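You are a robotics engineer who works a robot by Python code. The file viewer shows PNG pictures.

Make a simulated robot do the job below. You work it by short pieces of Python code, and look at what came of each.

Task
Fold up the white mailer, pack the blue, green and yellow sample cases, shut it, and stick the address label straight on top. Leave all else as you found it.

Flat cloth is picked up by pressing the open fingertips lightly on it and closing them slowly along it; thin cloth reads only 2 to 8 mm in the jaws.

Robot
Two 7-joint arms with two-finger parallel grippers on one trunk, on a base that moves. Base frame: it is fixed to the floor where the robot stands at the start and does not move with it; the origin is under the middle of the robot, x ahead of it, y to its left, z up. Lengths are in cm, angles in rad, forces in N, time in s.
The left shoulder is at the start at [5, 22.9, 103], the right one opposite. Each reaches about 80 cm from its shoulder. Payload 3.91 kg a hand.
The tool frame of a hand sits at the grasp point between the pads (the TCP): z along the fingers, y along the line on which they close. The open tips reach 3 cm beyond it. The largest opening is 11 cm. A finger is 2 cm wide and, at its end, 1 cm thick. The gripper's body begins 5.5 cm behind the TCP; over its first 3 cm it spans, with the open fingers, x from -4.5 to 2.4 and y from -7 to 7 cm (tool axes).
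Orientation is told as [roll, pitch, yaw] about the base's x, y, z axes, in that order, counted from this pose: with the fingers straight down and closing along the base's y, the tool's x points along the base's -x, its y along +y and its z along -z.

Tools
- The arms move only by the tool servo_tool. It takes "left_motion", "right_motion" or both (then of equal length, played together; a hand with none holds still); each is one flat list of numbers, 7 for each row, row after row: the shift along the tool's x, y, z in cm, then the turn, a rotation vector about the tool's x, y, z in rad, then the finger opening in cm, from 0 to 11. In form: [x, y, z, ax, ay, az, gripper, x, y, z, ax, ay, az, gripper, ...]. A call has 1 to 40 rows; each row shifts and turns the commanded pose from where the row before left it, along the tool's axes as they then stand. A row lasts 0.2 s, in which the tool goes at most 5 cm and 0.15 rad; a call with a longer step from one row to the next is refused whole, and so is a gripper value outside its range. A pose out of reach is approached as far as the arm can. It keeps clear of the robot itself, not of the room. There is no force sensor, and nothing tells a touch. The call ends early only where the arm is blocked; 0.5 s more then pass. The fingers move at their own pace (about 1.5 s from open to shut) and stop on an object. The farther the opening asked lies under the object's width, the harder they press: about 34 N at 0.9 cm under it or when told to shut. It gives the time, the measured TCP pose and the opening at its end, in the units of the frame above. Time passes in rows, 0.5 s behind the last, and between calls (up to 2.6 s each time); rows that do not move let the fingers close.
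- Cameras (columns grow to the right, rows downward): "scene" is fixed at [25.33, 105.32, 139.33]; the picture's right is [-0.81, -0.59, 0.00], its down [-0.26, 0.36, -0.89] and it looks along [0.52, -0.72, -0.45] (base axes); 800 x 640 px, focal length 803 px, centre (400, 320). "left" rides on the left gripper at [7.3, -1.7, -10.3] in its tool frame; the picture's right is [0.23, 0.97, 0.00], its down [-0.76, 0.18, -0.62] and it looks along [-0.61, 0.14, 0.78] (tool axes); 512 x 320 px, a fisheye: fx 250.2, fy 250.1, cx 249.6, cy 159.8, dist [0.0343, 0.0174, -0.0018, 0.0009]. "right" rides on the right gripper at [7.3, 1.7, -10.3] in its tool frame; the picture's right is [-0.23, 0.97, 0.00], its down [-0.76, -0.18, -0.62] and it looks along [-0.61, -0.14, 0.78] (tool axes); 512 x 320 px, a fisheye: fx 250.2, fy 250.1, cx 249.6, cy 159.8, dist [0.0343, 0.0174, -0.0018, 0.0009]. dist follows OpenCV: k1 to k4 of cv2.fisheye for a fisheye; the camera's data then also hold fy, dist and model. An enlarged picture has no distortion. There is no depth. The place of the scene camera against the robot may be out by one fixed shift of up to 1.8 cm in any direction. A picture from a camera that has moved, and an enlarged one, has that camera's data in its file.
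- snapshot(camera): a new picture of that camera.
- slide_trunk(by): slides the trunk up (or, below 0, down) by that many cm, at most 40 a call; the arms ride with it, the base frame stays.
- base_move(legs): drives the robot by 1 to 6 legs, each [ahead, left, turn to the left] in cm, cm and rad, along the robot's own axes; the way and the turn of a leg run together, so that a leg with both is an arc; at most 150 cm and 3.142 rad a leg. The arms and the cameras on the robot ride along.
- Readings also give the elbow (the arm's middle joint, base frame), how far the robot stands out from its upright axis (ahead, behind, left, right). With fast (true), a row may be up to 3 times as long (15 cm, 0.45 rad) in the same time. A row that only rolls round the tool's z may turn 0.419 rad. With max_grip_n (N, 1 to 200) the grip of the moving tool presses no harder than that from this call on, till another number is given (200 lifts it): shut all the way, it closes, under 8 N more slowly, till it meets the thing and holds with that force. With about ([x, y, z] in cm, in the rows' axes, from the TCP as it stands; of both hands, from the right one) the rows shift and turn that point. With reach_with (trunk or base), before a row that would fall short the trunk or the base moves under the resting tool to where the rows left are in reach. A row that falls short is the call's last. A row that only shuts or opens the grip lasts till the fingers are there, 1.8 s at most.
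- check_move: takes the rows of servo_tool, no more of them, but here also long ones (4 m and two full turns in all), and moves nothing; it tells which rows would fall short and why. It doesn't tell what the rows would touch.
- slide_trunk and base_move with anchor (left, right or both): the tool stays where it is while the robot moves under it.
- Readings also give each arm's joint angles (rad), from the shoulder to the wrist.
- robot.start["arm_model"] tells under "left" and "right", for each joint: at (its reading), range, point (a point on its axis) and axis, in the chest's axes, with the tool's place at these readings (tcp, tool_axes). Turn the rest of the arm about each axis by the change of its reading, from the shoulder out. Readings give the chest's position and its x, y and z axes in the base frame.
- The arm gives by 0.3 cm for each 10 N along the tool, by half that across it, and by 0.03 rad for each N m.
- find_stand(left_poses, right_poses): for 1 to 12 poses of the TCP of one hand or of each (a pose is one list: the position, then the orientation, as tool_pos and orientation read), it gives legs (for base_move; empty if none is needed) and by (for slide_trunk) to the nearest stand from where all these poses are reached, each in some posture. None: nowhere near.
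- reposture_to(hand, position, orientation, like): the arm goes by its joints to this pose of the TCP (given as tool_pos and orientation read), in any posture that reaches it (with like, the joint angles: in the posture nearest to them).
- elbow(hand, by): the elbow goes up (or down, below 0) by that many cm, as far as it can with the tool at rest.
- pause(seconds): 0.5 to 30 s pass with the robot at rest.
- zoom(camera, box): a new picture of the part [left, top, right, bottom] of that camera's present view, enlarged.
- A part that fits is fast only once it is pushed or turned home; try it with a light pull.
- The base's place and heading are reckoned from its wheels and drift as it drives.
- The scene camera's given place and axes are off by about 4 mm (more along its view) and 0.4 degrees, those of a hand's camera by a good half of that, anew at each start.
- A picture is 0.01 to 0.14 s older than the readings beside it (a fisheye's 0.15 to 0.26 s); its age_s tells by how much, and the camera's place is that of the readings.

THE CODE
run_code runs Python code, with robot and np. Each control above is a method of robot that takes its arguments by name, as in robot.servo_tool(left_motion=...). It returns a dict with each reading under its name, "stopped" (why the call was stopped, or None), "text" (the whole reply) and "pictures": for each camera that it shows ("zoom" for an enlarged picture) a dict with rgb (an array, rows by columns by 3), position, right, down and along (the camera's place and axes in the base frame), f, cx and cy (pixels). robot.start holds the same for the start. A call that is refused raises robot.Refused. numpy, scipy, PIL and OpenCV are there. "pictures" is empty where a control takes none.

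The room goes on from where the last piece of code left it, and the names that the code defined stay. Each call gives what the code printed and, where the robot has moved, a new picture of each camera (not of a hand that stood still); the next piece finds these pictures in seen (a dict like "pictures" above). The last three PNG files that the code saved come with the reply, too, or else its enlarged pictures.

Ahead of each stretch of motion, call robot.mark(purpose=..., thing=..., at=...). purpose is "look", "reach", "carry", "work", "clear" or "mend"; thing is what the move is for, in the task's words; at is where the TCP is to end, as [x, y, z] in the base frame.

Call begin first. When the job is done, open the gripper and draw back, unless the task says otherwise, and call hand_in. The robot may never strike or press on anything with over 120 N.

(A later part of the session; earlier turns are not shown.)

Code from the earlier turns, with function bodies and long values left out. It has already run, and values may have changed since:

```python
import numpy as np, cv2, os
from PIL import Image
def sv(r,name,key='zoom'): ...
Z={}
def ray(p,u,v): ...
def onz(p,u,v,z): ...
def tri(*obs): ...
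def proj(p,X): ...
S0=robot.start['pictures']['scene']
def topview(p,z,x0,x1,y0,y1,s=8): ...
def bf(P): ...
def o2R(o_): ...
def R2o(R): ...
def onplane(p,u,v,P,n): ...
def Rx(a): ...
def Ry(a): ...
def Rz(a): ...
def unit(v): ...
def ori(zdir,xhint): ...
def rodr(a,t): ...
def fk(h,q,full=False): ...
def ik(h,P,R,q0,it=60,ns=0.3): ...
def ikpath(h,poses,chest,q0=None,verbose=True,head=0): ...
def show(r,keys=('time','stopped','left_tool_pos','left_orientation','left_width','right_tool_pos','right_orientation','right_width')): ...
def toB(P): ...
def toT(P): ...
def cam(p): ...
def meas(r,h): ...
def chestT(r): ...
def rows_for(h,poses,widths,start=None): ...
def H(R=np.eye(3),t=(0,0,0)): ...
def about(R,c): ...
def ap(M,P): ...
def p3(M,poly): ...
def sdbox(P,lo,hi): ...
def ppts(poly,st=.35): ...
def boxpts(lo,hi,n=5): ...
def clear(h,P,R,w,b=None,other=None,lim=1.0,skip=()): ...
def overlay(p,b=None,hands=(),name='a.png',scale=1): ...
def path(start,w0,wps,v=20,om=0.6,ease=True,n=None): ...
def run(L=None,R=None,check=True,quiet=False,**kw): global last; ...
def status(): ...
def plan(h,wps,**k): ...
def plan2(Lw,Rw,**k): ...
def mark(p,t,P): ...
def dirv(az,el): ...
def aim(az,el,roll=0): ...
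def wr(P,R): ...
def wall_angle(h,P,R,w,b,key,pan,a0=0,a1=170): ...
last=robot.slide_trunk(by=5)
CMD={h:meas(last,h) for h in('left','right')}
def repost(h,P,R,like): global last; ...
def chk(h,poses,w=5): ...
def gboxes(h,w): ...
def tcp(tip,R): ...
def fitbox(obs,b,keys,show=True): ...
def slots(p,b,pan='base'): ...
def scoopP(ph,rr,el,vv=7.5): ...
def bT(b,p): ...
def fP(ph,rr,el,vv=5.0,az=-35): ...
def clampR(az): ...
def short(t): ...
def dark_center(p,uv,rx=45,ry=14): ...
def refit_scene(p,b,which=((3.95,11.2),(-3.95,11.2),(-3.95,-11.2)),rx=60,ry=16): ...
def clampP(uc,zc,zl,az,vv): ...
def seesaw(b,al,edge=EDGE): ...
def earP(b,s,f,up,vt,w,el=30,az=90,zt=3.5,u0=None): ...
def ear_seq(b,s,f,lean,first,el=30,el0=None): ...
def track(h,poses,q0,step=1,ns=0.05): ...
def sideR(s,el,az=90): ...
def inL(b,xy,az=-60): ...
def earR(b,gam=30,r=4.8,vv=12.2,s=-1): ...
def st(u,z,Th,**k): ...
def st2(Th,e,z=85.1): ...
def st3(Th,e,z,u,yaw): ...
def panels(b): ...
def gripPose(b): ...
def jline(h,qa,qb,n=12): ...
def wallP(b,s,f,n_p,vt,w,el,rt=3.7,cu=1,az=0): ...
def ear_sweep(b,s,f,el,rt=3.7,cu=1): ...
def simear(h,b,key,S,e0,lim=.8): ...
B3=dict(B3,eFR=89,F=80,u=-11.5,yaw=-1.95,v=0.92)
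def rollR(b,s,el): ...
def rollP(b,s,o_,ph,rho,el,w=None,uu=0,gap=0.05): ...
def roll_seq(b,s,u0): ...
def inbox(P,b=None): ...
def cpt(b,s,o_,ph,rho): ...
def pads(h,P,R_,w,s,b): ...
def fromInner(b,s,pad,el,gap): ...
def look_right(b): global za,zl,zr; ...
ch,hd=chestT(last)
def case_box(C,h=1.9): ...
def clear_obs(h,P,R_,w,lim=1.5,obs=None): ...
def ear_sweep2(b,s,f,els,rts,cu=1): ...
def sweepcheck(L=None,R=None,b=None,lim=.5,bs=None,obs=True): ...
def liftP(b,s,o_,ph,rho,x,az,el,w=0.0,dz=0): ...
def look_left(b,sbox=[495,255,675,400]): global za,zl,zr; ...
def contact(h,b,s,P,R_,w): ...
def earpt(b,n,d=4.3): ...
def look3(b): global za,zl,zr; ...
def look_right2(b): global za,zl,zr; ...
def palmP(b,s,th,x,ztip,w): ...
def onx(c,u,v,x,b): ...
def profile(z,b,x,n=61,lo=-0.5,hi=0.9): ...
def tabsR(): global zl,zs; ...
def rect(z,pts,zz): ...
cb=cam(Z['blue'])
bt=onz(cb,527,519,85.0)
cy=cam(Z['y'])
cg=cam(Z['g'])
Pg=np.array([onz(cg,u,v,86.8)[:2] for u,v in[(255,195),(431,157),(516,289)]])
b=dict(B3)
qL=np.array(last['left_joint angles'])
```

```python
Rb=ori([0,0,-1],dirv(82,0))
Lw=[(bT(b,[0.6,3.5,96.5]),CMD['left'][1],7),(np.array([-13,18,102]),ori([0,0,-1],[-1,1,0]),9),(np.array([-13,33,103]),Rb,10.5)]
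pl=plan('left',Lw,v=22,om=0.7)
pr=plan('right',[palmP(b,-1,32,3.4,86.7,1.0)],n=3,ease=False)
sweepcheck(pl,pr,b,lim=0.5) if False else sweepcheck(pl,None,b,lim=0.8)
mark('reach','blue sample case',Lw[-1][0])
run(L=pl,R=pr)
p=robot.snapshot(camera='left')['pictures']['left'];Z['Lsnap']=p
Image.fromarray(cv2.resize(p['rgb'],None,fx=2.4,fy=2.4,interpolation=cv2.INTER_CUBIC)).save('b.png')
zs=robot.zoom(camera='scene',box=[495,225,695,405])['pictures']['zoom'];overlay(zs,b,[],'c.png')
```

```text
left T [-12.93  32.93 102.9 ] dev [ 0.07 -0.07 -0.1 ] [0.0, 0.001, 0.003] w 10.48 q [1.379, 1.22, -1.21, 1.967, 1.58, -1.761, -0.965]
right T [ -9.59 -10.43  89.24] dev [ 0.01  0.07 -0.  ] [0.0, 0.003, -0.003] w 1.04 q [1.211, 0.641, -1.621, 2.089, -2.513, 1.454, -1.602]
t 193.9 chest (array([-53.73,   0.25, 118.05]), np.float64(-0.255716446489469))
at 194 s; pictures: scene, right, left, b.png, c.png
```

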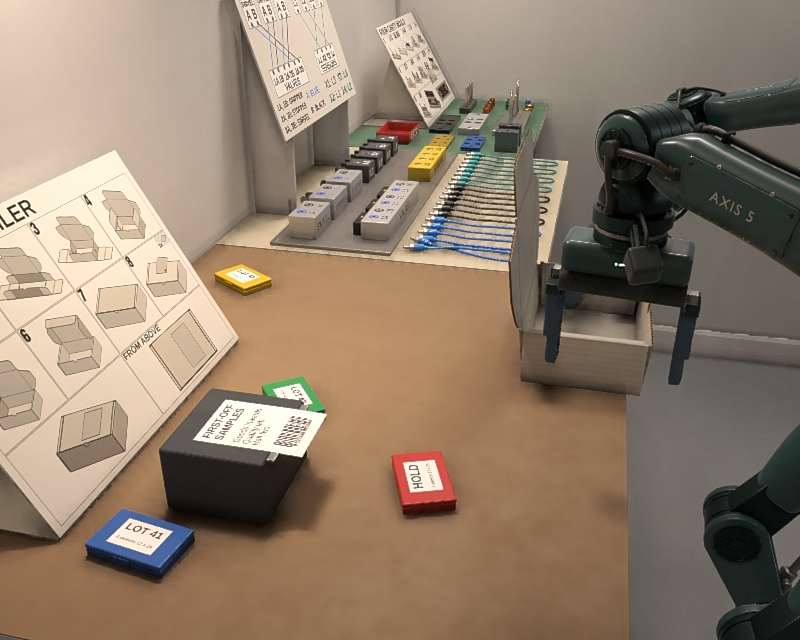

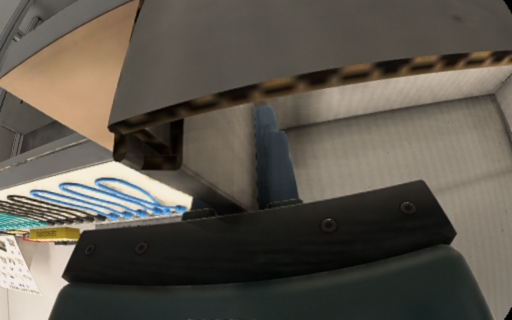

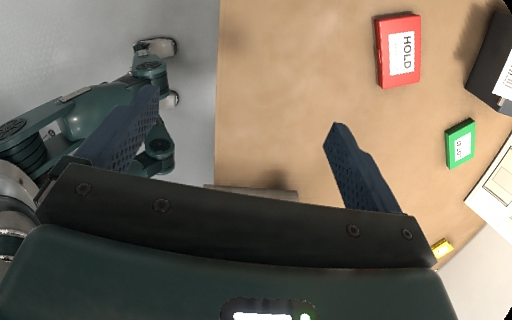

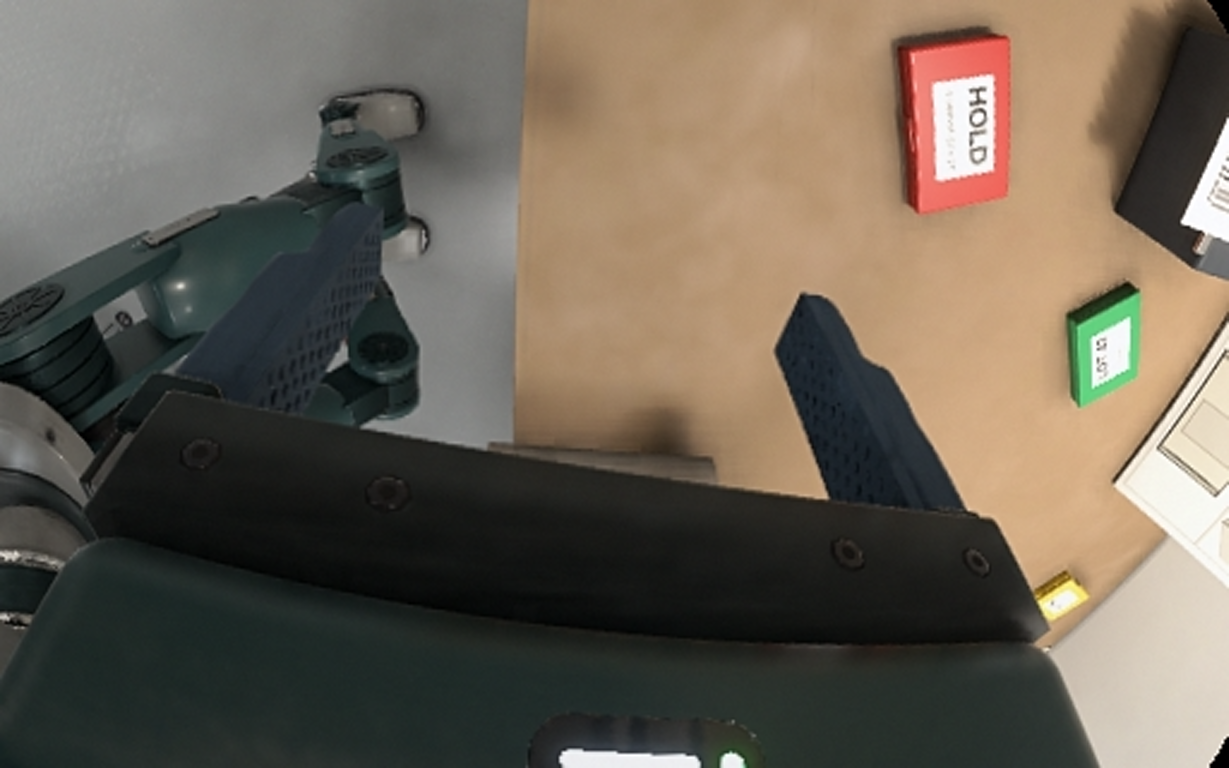

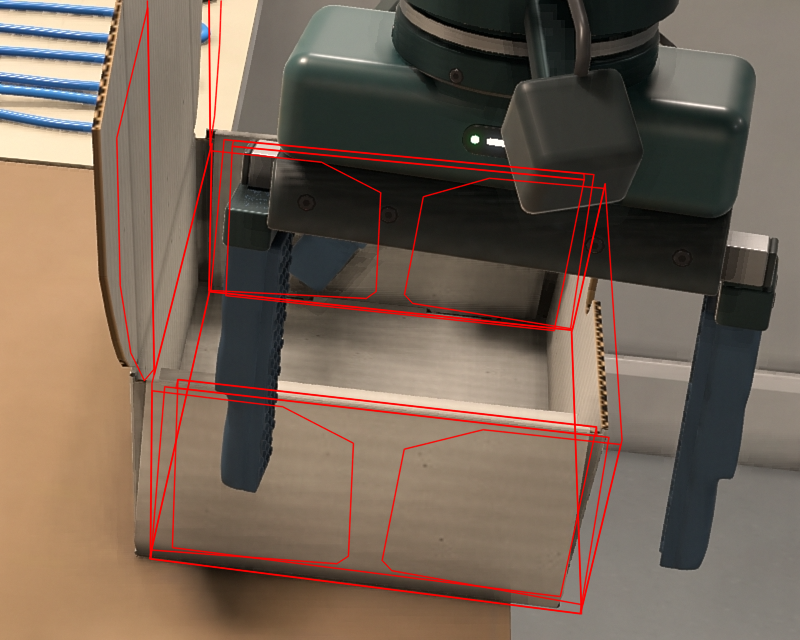

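```python
c=cam(Z['Lsnap']);k=2.4
for nm,(u,v),zs_ in [('wheel L front',(425,112),(5,10)),('wheel L outer',(380,90),(5,15)),('wheel R front',(430,235),(5,10)),('knee L',(398,165),(55,60)),('knee R',(418,370),(55,60)),('hip',(40,310),(85,90,95)),('belly',(200,300),(70,80))]:
    print(nm,[np.round(onz(c,u/k,v/k,z),1) for z in zs_])
zk=robot.zoom(camera='left',box=[0,20,200,260])['pictures']['zoom'];overlay(zk,None,[],'a.png',1.8)
zk2=robot.zoom(camera='scene',box=[600,400,800,640])['pictures']['zoom'];overlay(zk2,None,[],'b.png')
zk3=robot.zoom(camera='left',box=[400,0,512,280])['pictures']['zoom'];overlay(zk3,None,[],'c.png',1.8)
cd=cam(Z['d']);k=1.3
for nm,(u,v),z in [('bot backL',(122,717),85),('bot frontL',(640,805),85),('bot frontR',(843,450),85)]: print(nm,np.round(onz(cd,u/k,v/k,z),2))
for z in(93,93.5,94): print(z,[np.round(onz(cd,u/k,v/k,z)[:2],2) for u,v in[(72,412),(612,497),(828,160),(350,95)]])
```

```text
wheel L front [array([-42.8,  14.3,   5. ]), array([-41.5,  15.5,  10. ])]
wheel L outer [array([-51.2,  18.4,   5. ]), array([-47.8,  20.4,  15. ])]
wheel R front [array([-42.7, -10.7,   5. ]), array([-41.4,  -8.4,  10. ])]
knee L [array([-32.4,  20.8,  55. ]), array([-30.8,  22.5,  60. ])]
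knee R [array([-32.1,  -5.6,  55. ]), array([-30.5,  -1.7,  60. ])]
hip [array([-52.3,  21.1,  85. ]), array([-45.5,  24.5,  90. ]), array([-38.6,  28. ,  95. ])]
belly [array([-49. ,  12.8,  70. ]), array([-40.8,  19.2,  80. ])]
bot backL [29.55 45.98 85.  ]
bot frontL [18.6  45.96 85.  ]
bot frontR [18.64 34.26 85.  ]
93 [array([29.02, 46.76]), array([18.17, 46.81]), array([18.23, 35.1 ]), array([28.93, 35.08])]
93.5 [array([28.61, 47.38]), array([17.88, 47.42]), array([17.93, 35.84]), array([28.52, 35.82])]
94 [array([28.2 , 47.99]), array([17.59, 48.03]), array([17.64, 36.58]), array([28.12, 36.56])]
at 194 s; pictures: a.png, b.png, c.png
```

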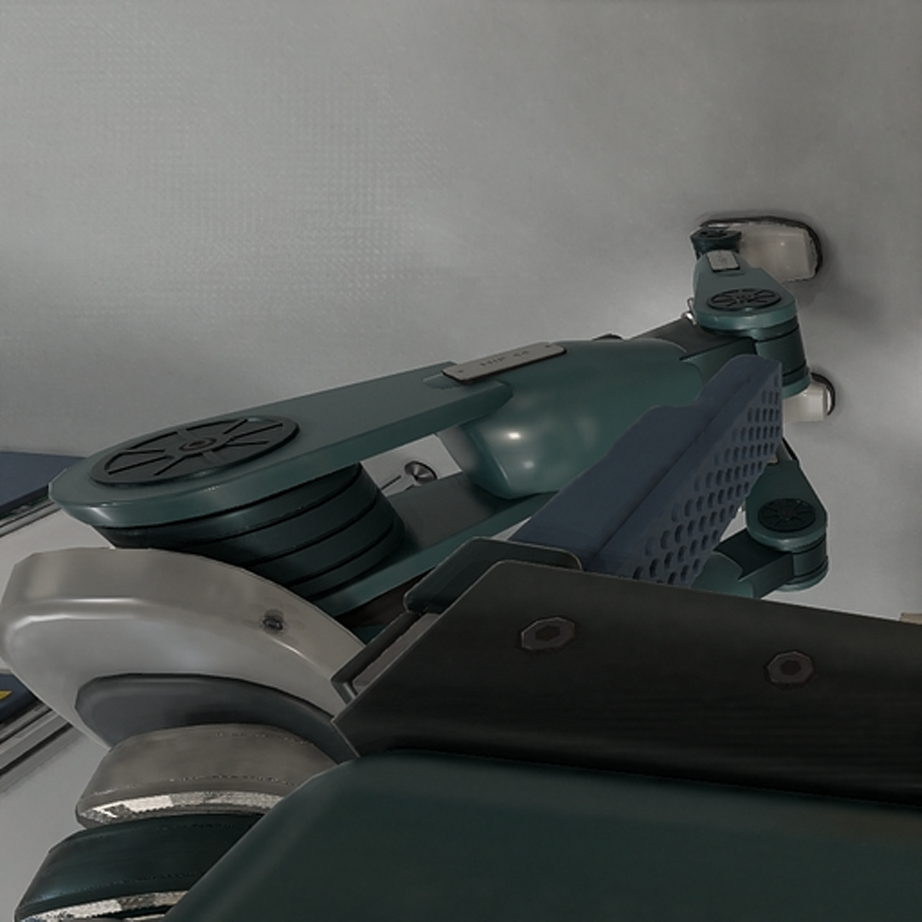

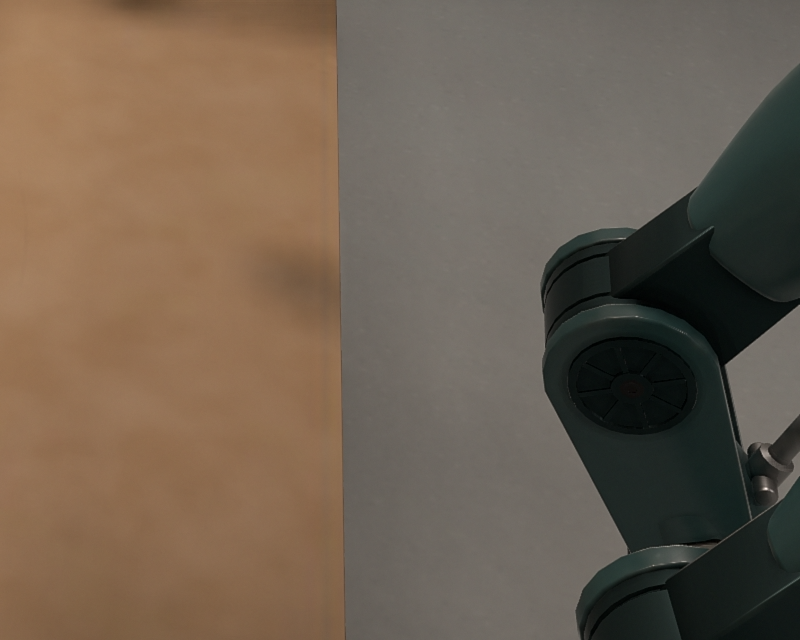

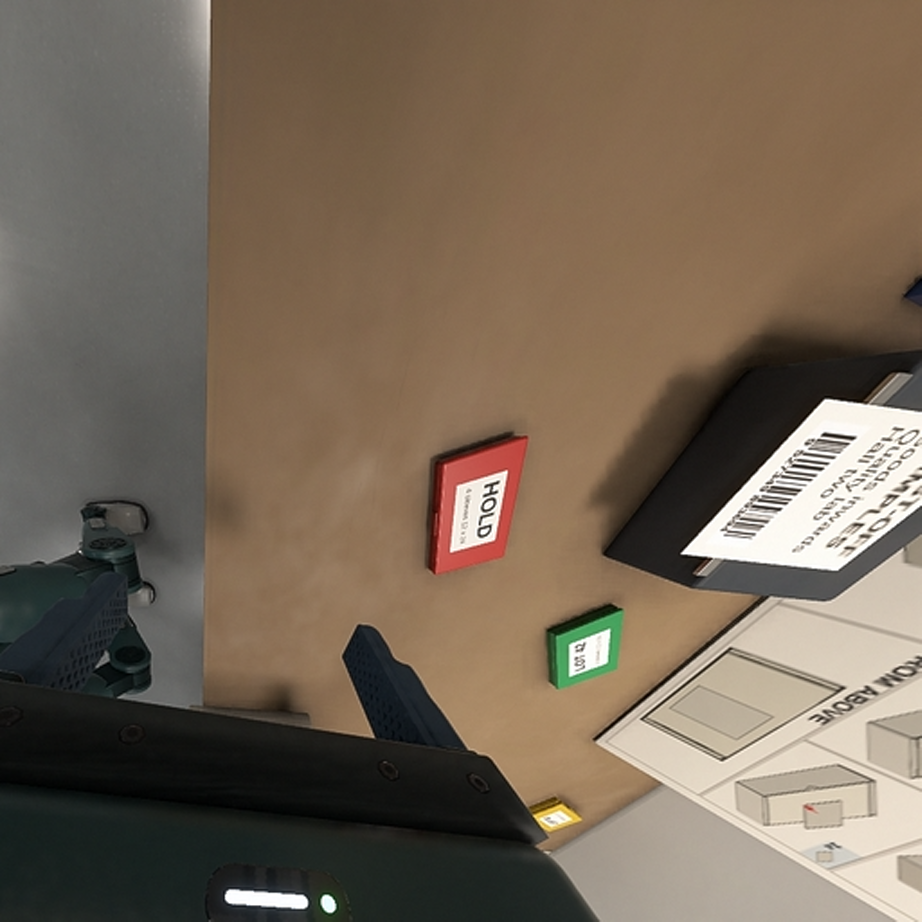

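```python
bn=dict(b,u=-7.95,v=9.0,yaw=0.3)
P1=palmP(b,-1,32,3.4,86.55,0.6);P2=palmP(bn,-1,32,3.4,86.55,0.6)
pr=plan('right',[P2],v=9)
pr=([P1[:2]]+pr[0]+[P2[:2]]*2,[0.6]*(len(pr[0])+1)+[2.6,2.6])
mark('carry','mailer',P2[0])
run(R=pr)
B3.update(u=-7.4,v=9.0,yaw=0.3);b=dict(B3)
zs=robot.zoom(camera='scene',box=[470,225,670,405])['pictures']['zoom'];overlay(zs,b,[],'c.png')
z2=robot.zoom(camera='right',box=[80,40,340,230])['pictures']['zoom'];overlay(z2,None,[],'b.png',1.8)
```

```text
left T [-12.94  32.93 102.9 ] dev [ 0.06 -0.07 -0.1 ] [-0.0, -0.001, 0.003] w 10.48 q [1.379, 1.22, -1.211, 1.967, 1.578, -1.761, -0.965]
right T [-6.11 -2.22 89.22] dev [-0.03  0.07  0.13] [-0.003, 0.0, 0.004] w 2.61 q [1.23, 0.358, -1.606, 1.82, -2.475, 1.459, -1.625]
t 196.5 chest (array([-53.74,   0.26, 118.05]), np.float64(-0.255716446489469))
at 197 s; pictures: scene, right, c.png, b.png
```

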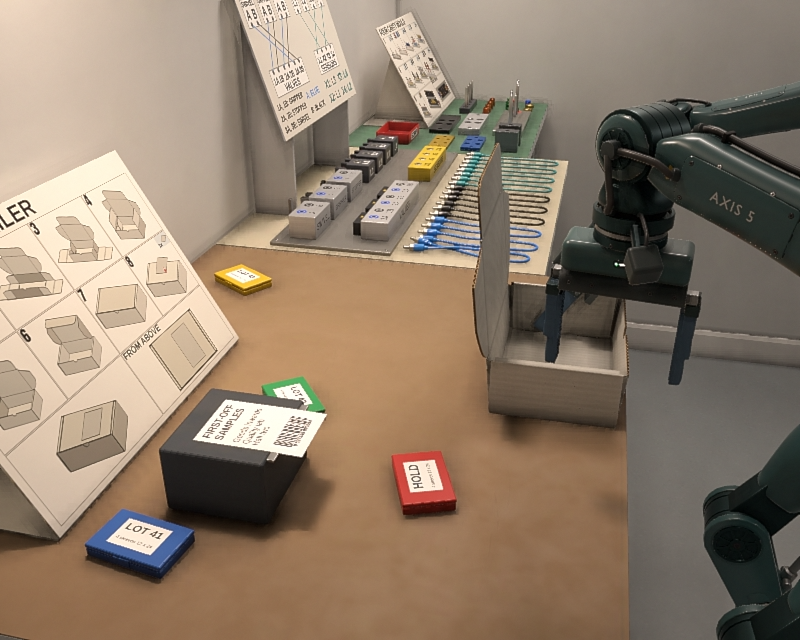

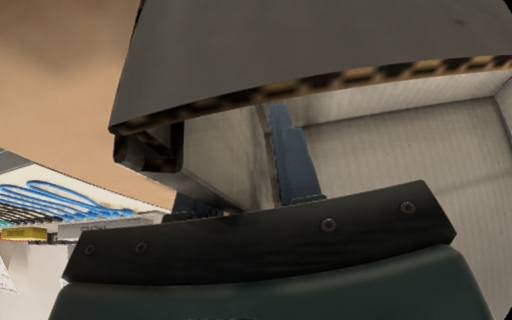

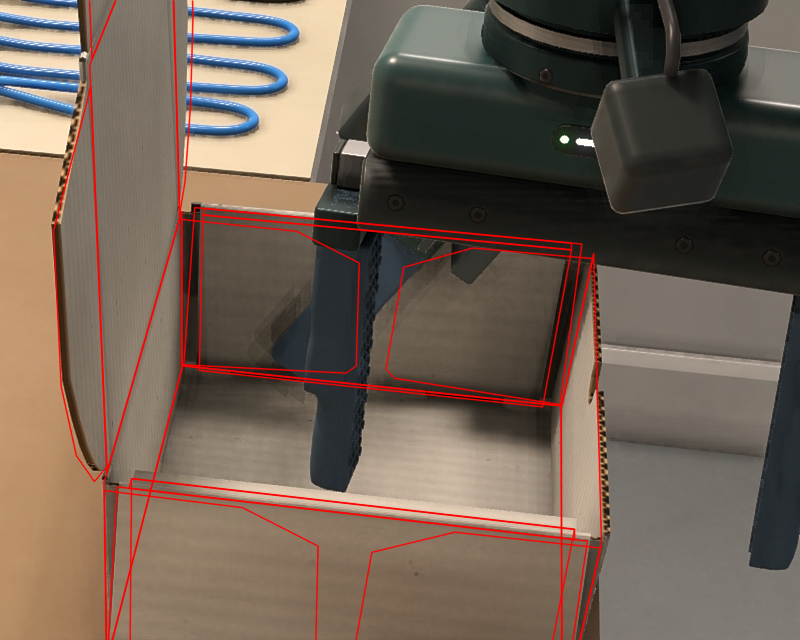

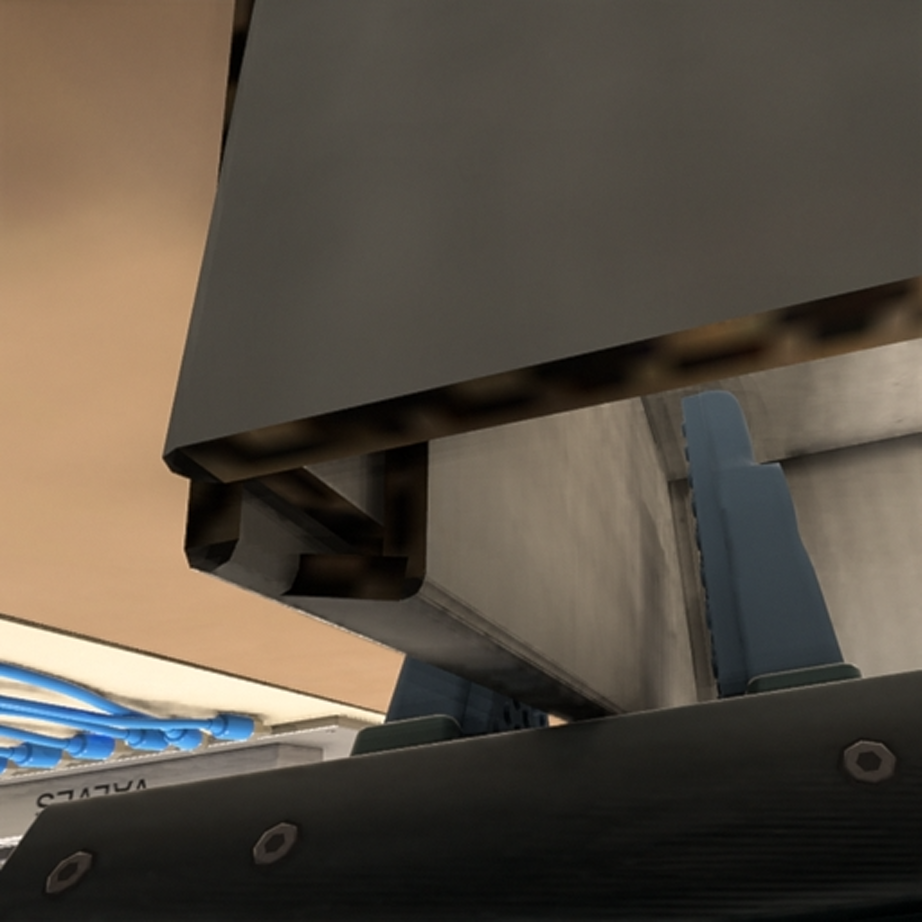

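```python
c0=cam(S0)
for i,(x,nm) in enumerate(((-3.95,'c.png'),(3.95,'a.png'))):
    uv=proj(c0,bT(b,[x,-10.8,85.3]))[0]
    z_=robot.zoom(camera='scene',box=[uv[0]-11,uv[1]-9,uv[0]+11,uv[1]+9])['pictures']['zoom']
    Image.fromarray(cv2.resize(z_['rgb'][220:420,160:640],None,fx=2.5,fy=2.5,interpolation=cv2.INTER_CUBIC)).save(nm)
c2=cam(z2);k=1.8
for nm,(u,v) in [('strip a',(299,555)),('strip b',(408,556)),('strip c',(400,600)),('strip d',(283,596))]: print(nm,np.round(onx(c2,u/k,v/k,-7.2,b),2))
```

```text
strip a [ -7.2  -11.7    7.33]
strip b [ -7.2  -11.11   7.44]
strip c [ -7.2  -11.15   7.66]
strip d [ -7.2  -11.78   7.53]
at 197 s; pictures: c.png, a.png
```

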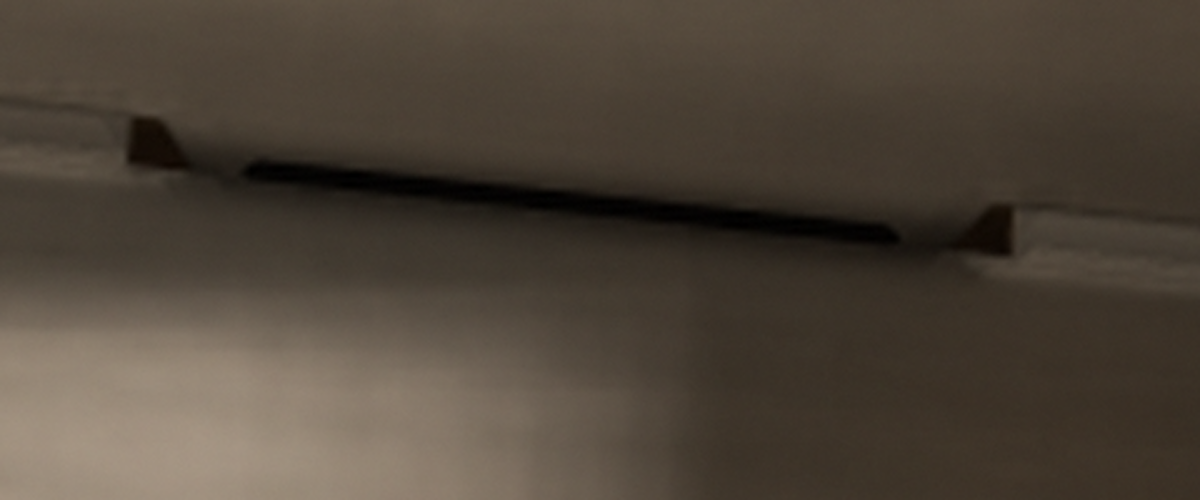

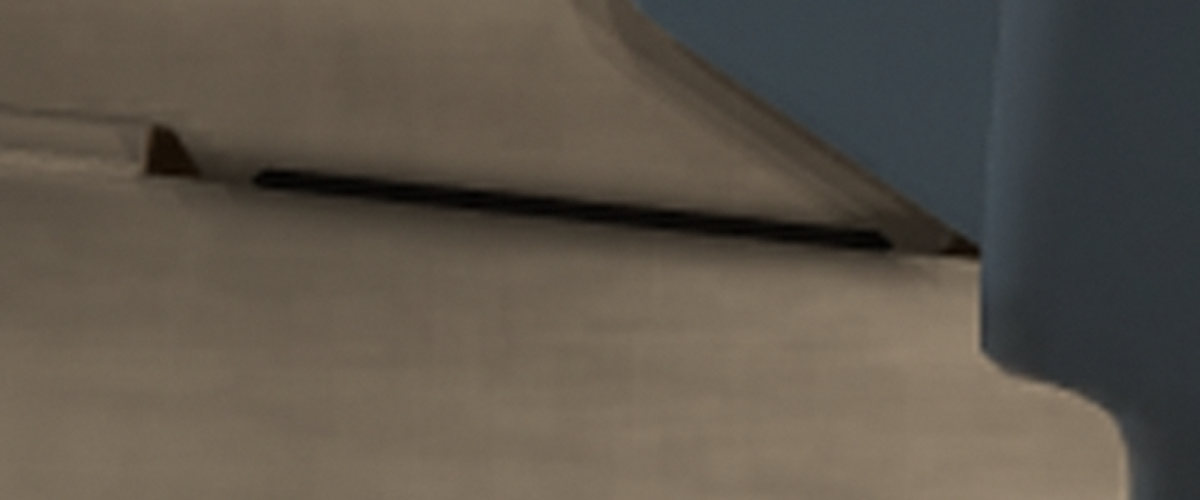

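```python
def palmQ(b,th,x,zpalm,w,roll=3):
    R_=Rz(b['yaw'])@Rx(-roll)@ori(dirv(0,90-th),[-1,0,0]);return bT(b,[x,-11.35,zpalm])-R_@[2.4,0,-5.5],R_,w
print('palm now',inbox(meas(last,'right')[0]+meas(last,'right')[1]@[2.4,0,-5.5],b))
bq=dict(b,v=9.08)
Q0=palmQ(bq,35,-3.1,92.5,2.6);Qh=palmQ(bq,35,-3.1,92.1,2.6);Q1=palmQ(bq,35,-3.1,90.1,2.6)
print(clear('right',*Qh,bq,lim=.9))
print('inner side of palm lower?',[(Qh[0]+Qh[1]@[2.4,y_,-5.5])[1:] for y_ in(-1,1)])
Rl=ori([0,0,-1],dirv(90,0))
Lw=[(np.array([-8.5,22.5,99]),Rl,7.5),(np.array([-7.7,19.9,96.2]),Rl,7)];Ld=(np.array([-7.9,19.9,94.1]),Rl,7)
pl=plan('left',Lw,v=18);pr=plan('right',[Q0],n=4)
sweepcheck(pl,None,bq,lim=.8)
pl2=path(Lw[-1][:2],7,[Ld],n=5,ease=False);pr2=path(Q0[:2],2.6,[Q1],n=5,ease=False)
n=len(pl[0]);prr=([CMD['right']]*(n-4)+pr[0]+pr2[0],[2.6]*(n+5));pll=(pl[0]+pl2[0],pl[1]+pl2[1])
print(robot.check_move(left_motion=rows_for('left',*pll),right_motion=rows_for('right',*prr))['text'][:200])
```

```text
palm now [ -3.72 -11.24   7.46]
[(-0.34, 'body', 'iR'), (-0.34, 'body', 'rR'), (-0.31, 'body', 'oR'), (0.21, 'body', 'eFR'), (0.48, 'tip+', 'iR'), (0.51, 'bar+', 'iR'), (0.51, 'bar+', 'rR'), (0.52, 'tip+', 'base'), (0.53, 'bar-', 'oR'), (0.54, 'bar-', 'rR'), (0.6, 'fin+', 'iR'), (0.69, 'blk+', 'iR'), (0.71, 'blk+', 'rR'), (0.73, 'cam', 'front'), (0.74, 'blk-', 'oR'), (0.74, 'blk-', 'rR'), (0.76, 'bar-', 'iR'), (0.77, 'bar+', 'oR'), (0.81, 'fin+', 'rR'), (0.81, 'tip+', 'TABLE'), (0.83, 'tip+', 'eBR'), (0.84, 'fin-', 'oR'), (0.84, 'fin-', 'rR')]
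inner side of palm lower? [array([-3.28, 92.15]), array([-1.29, 92.05])]
6 left [-7.7 19.9 96.2] [(0.69, 'tip+', 'iL'), (0.69, 'tip+', 'rL'), (0.69, 'tip-', 'iL'), (0.69, 'tip-', 'rL')]
every row is in reach
at 197 s; pictures: scene
```

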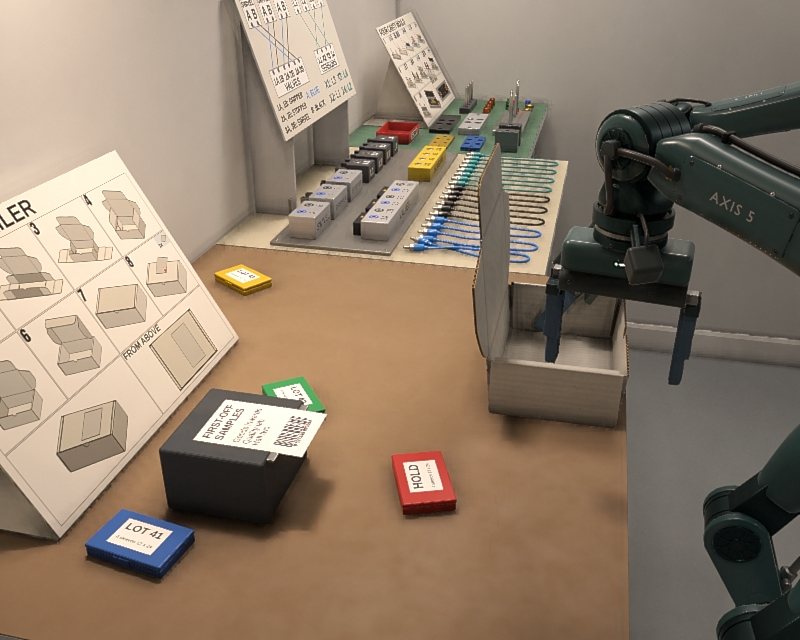

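```python
mark('work','mailer side walls',Ld[0])
r=run(L=pll,R=prr);print([l for l in r['text'].split('\n') if not l.startswith(('left','right','chest','robot','stands','trunk'))])
def tabzoom(b,x,nm):
    uv=proj(c0,bT(b,[x,-10.8,85.3]))[0]
    z_=robot.zoom(camera='scene',box=[uv[0]-11,uv[1]-9,uv[0]+11,uv[1]+9])['pictures']['zoom']
    Image.fromarray(cv2.resize(z_['rgb'][220:420,160:640],None,fx=2.5,fy=2.5,interpolation=cv2.INTER_CUBIC)).save(nm)
tabzoom(b,-3.95,'c.png')
z2=robot.zoom(camera='right',box=[80,40,340,230])['pictures']['zoom'];overlay(z2,None,[],'b.png',1.8)
zs=robot.zoom(camera='scene',box=[478,330,638,435])['pictures']['zoom'];overlay(zs,None,[],'a.png',1.3)
```

```text
left T [-7.69 19.92 95.42] dev [0.21 0.02 1.32] [-0.005, -0.003, 0.001] w 6.94 q [1.293, 0.791, -1.332, 1.789, 1.393, -1.646, -0.595]
right T [-5.35 -2.12 88.89] dev [-0.03  0.3   1.91] [0.008, 0.035, 0.004] w 2.61 q [1.237, 0.326, -1.63, 1.768, -2.492, 1.459, -1.646]
t 199.3 chest (array([-53.94,  -0.03, 118.16]), np.float64(-0.255716446489469))
['time: 199.3']
at 200 s; pictures: scene, right, left, c.png, b.png, a.png
```

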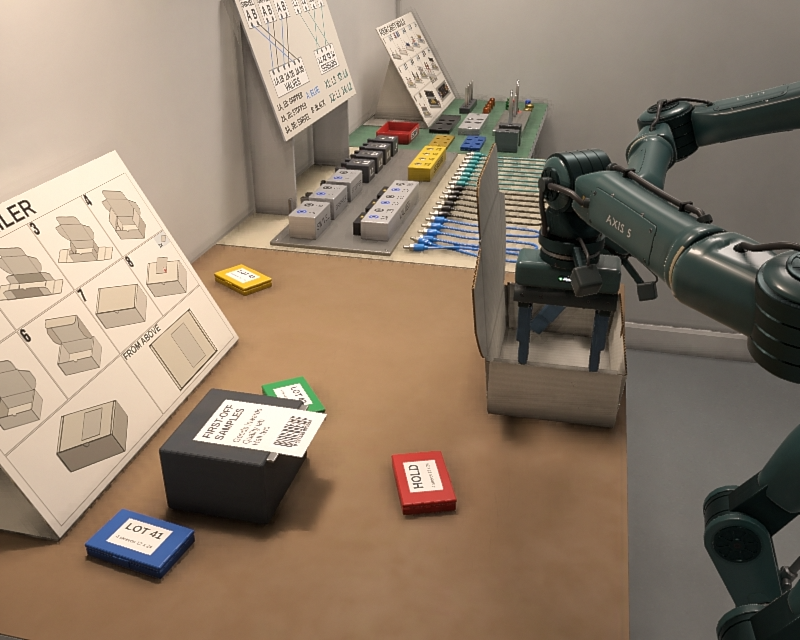

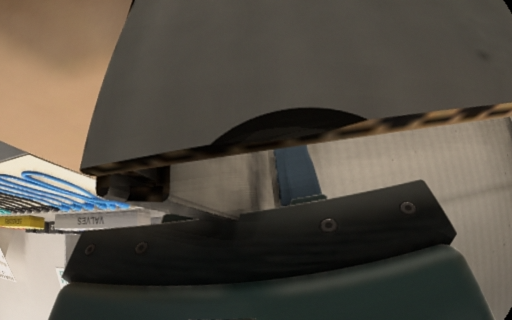

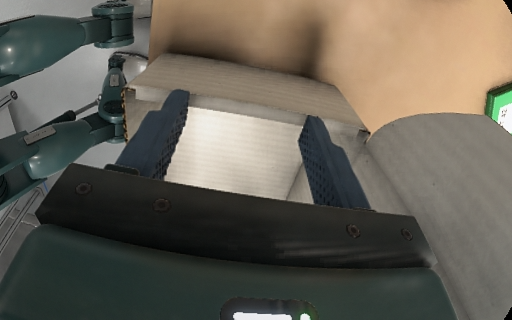

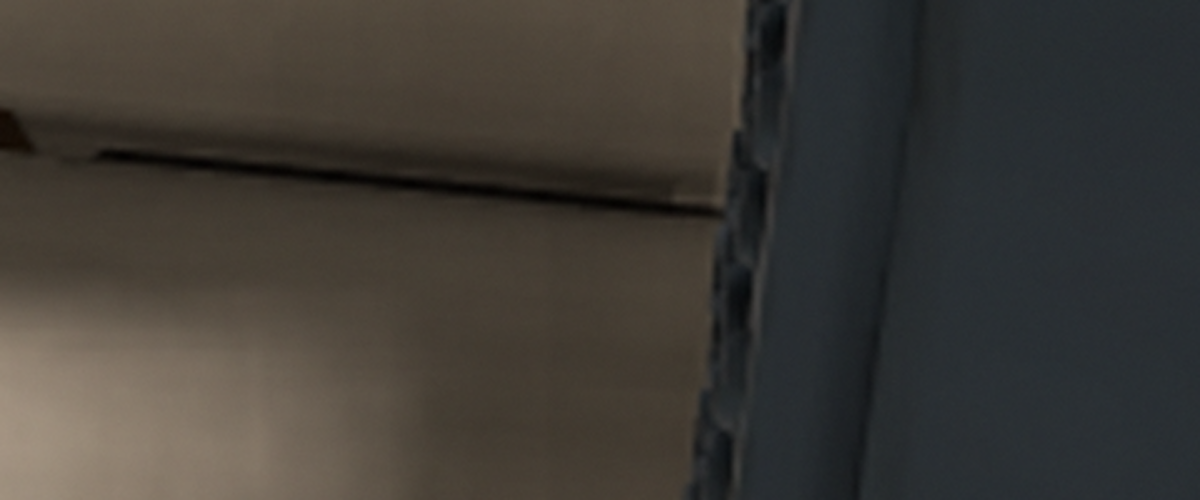

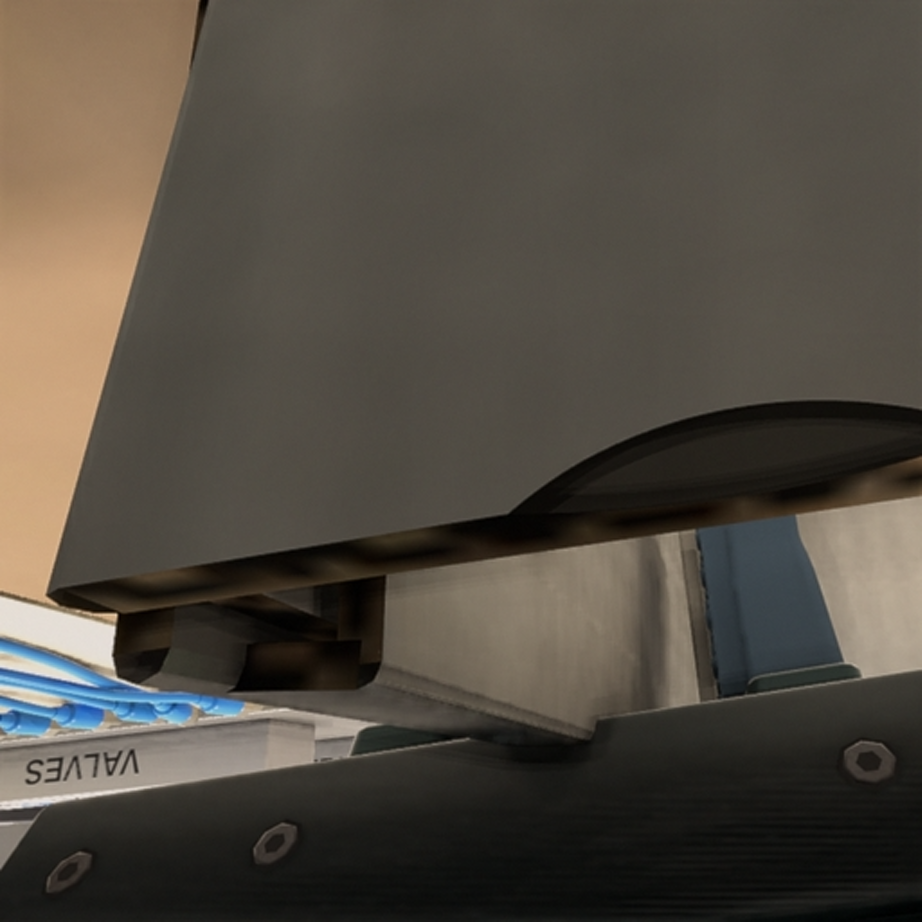

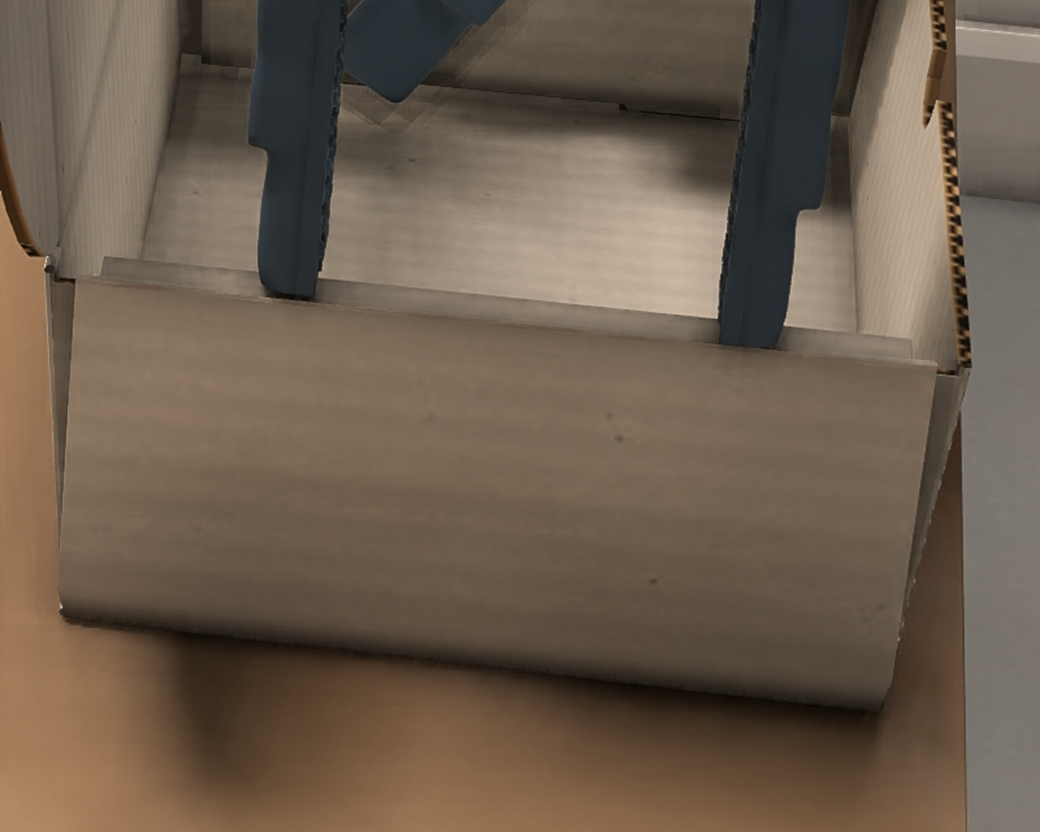

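```python
Rq=Q0[1]
Rw=[(Q0[0]+[0,0,1.2],Rq,3.0),(Q0[0]+[-3,-0.3,8.5],Rq,3.5),(np.array([-17,-22,102]),ori(dirv(0,75),dirv(165,0)),4),(np.array([-27,-42,103]),ori([0,0,-1],dirv(145,0)),4)]
Lw=[(np.array([-7.8,20.1,98]),Rl,8),(np.array([-7.5,30,100.5]),Rl,10),(np.array([-6,39,100.5]),ori([0,0,-1],dirv(92,0)),10.8)]
pr=plan('right',Rw,v=24,om=.7);pl=plan('left',Lw,v=18)
sweepcheck(pl,pr,dict(b,u=-7.1),lim=.5)
_=track('right',pr[0],np.array(last['right_joint angles']),5)
mark('clear','mailer',Rw[-1][0])
run(L=pl,R=pr,max_grip_n=200)
zs=robot.zoom(camera='scene',box=[465,270,645,440])['pictures']['zoom'];overlay(zs,b,[],'a.png',1.3)
tabzoom(dict(b,u=-6.8),-3.95,'c.png')
```

```text
0 left [-7.9 19.9 95.5] [(-0.03, 'tip+', 'iL'), (-0.03, 'tip+', 'rL'), (-0.03, 'tip-', 'iL'), (-0.03, 'tip-', 'rL')]
0 right [-5.3 -2.4 88.4] [(-0.77, 'body', 'iR'), (-0.77, 'body', 'rR'), (-0.72, 'body', 'oR'), (-0.35, 'body', 'eFR')]
0 [ 1.26  0.33 -1.68  1.79 -2.53  1.46 -1.59] 0.00 0.00 [ 33.42 -31.16  -9.44]
5 [ 1.53  0.54 -1.55  2.15 -2.08  1.64 -1.46] 0.00 0.00 [ 32.61 -37.08  -1.23]
10 [ 1.59  1.34 -1.46  2.39 -1.64  1.57 -1.73] 0.00 0.00 [ 14.06 -52.61   0.4 ]
15 [ 1.57  1.82 -1.41  2.27 -1.47  1.69 -2.08] 0.00 0.00 [ -0.69 -53.44   0.34]
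left T [ -6.01  38.94 100.54] dev [-0.01 -0.06  0.04] [0.002, 0.005, 0.001] w 10.75 q [1.37, 1.129, -1.265, 1.592, 1.487, -1.698, -1.084]
right T [-26.81 -41.85 102.96] dev [ 0.19  0.15 -0.04] [-0.001, 0.001, 0.001] w 3.94 q [1.326, 1.827, -1.223, 2.272, -1.452, 1.616, -2.079]
t 203.2 chest (array([-53.6 ,   0.26, 118.32]), np.float64(-0.255716446489469))
at 203 s; pictures: scene, right, left, a.png, c.png
```

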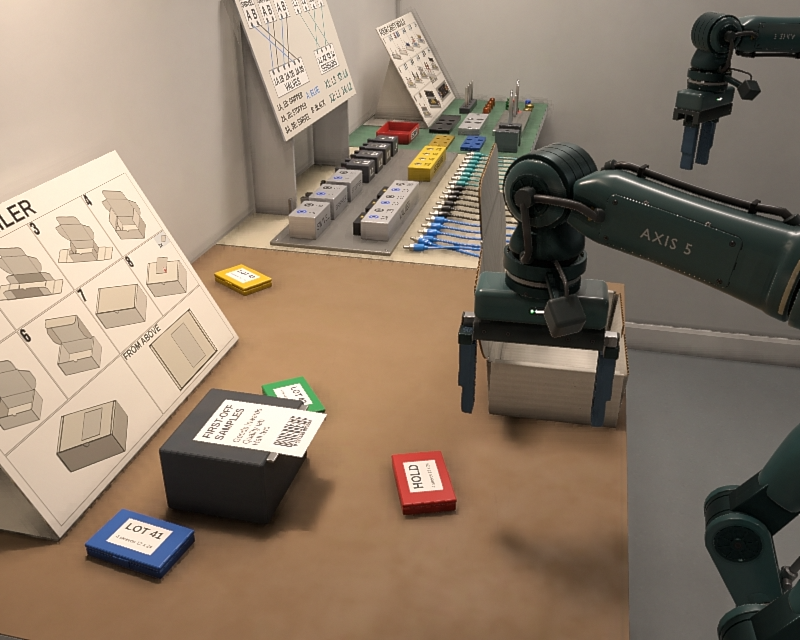

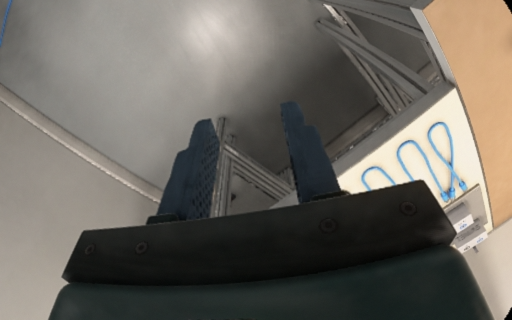

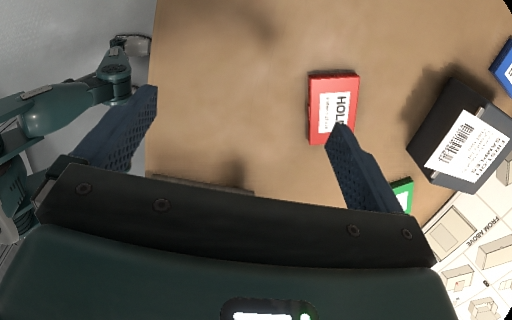

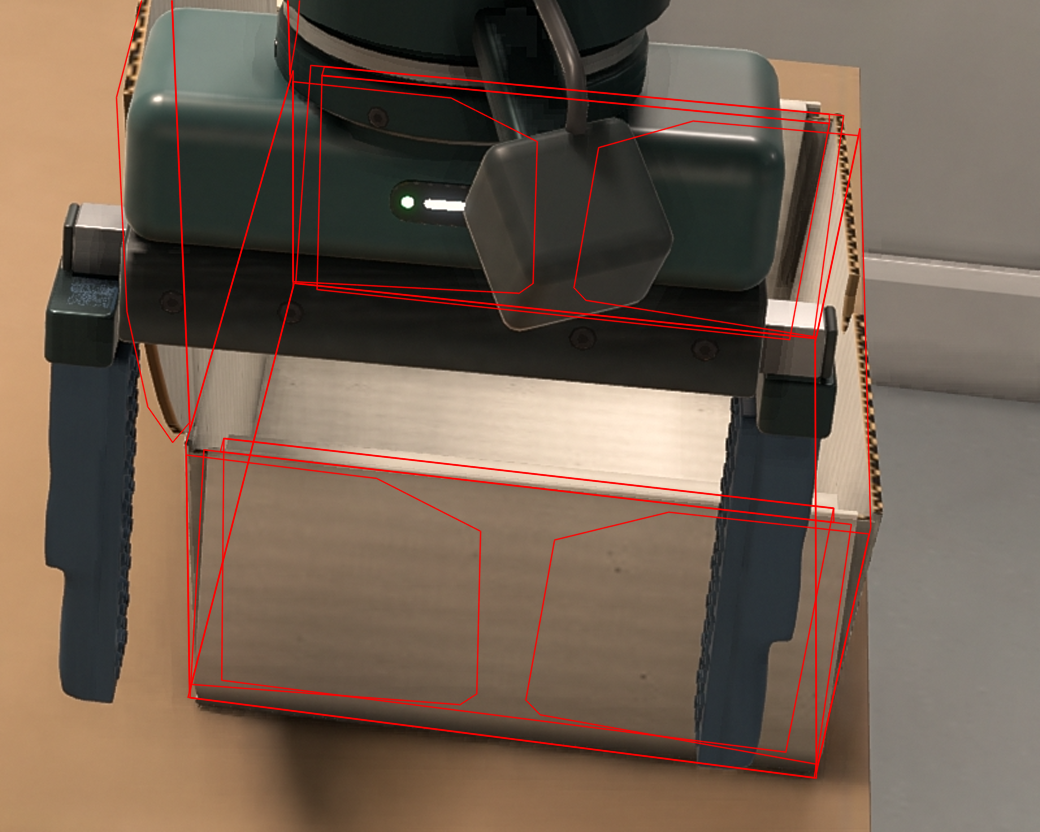

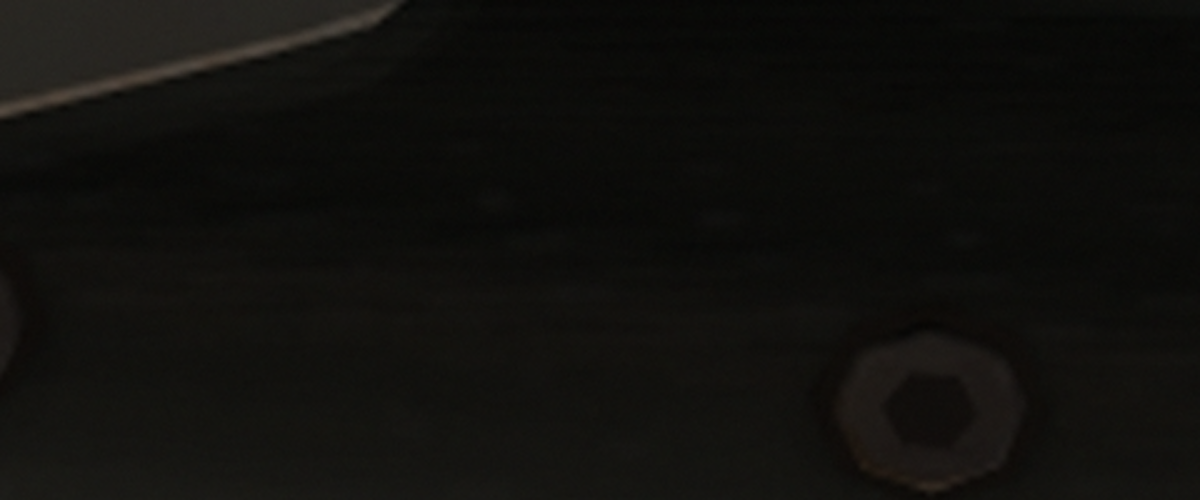

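```python
Z['L0']=robot.snapshot(camera='left')['pictures']['left']
Z['L0red']=robot.zoom(camera='left',box=[290,55,390,155])['pictures']['zoom'];overlay(Z['L0red'],None,[],'a.png',1.6)
Z['Sred']=robot.zoom(camera='scene',box=[375,440,475,520])['pictures']['zoom'];overlay(Z['Sred'],None,[],'b.png')
S=robot.snapshot(camera='scene')['pictures']['scene'];cS=cam(S)
print('board foot',np.round(onz(cS,60,539,85),1),np.round(onz(cS,238,342,85),1))
print('board top R',[np.round(onz(cS,116,151,z),1) for z in(105,110,115)])
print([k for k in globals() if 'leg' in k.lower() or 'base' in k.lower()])
```

```text
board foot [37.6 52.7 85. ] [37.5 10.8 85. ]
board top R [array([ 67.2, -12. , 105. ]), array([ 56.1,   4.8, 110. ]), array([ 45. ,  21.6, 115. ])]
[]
at 203 s; pictures: a.png, b.png
```

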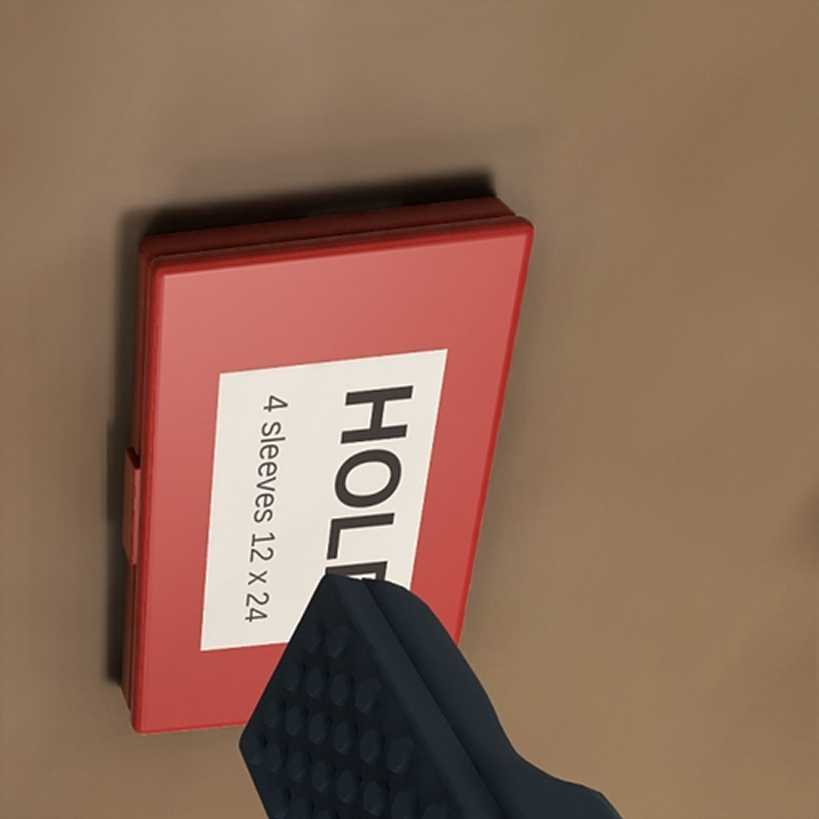

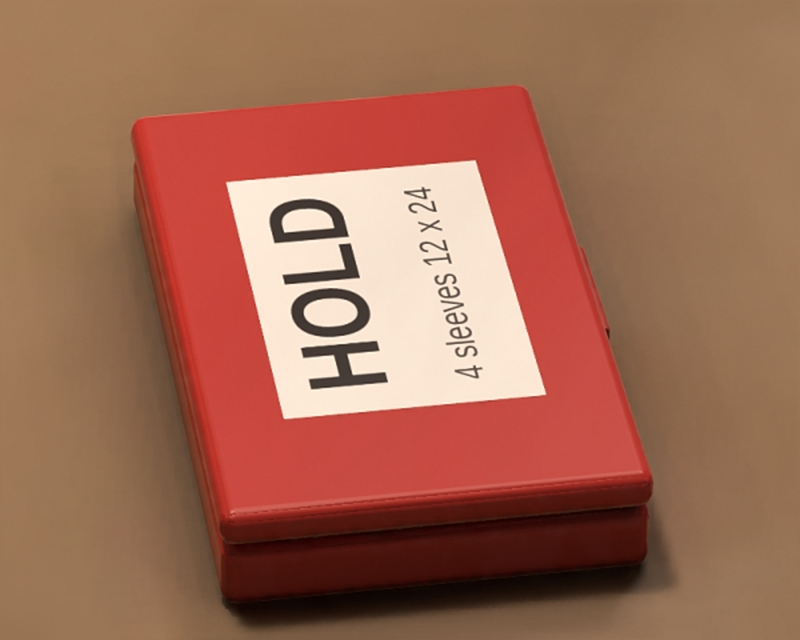

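```python
cl=cam(Z['L0red']);cs=cam(Z['Sred']);k=1.6
print('L ',[np.round(onz(cl,u/k,v/k,86.6)[:2],2) for u,v in[(447,349),(219,374),(200,650)]])
REDL=np.array([onz(cs,u,v,86.6)[:2] for u,v in[(283,418),(546,394),(476,160),(226,182)]]);print('S ',np.round(REDL,2))
def leg_to(u,v,head):
    x,y,th=last['robot x, y, heading'];p=toT([x,y,0]);h0=np.degrees(th)-22.2
    d=Rz(-h0)@np.array([u-p[0],v-p[1],0]);t=np.radians(head-h0)
    if abs(t)>1e-4:
        V=np.array([[np.sin(t),-(1-np.cos(t))],[1-np.cos(t),np.sin(t)]])/t;d=np.linalg.solve(V,d[:2])
    return [float(d[0]),float(d[1]),float(t)]
def resync():
    global ch,hd
    for h in('left','right'): CMD[h]=meas(last,h)
    ch,hd=chestT(last);status()
lg=leg_to(-36,20,-10);print(lg)
mark('reach','blue sample case',[16.7,50,100.5])
last=robot.base_move(legs=[lg]);print(last['stopped']);resync()
```

```text
L  [array([ 5.25, 39.59]), array([ 2.09, 38.32]), array([ 3.96, 33.69])]
S  [[ 5.46 39.57]
 [ 2.27 38.29]
 [ 4.15 33.61]
 [ 7.34 34.89]]
[15.839611958115428, 21.318953497719047, -0.17006983125669184]
None
left T [ 16.94  50.63 100.54] dev [0. 0. 0.] [0.0, 0.0, 0.0] w 10.75 q [1.37, 1.129, -1.265, 1.592, 1.489, -1.7, -1.084]
right T [-16.93 -25.67 103.01] dev [0. 0. 0.] [0.0, 0.0, 0.0] w 3.94 q [1.325, 1.826, -1.222, 2.274, -1.454, 1.616, -2.077]
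t 205.8 chest (array([-36.48,  20.24, 118.31]), np.float64(-9.8814074046873))
at 206 s; pictures: scene, right, left
```

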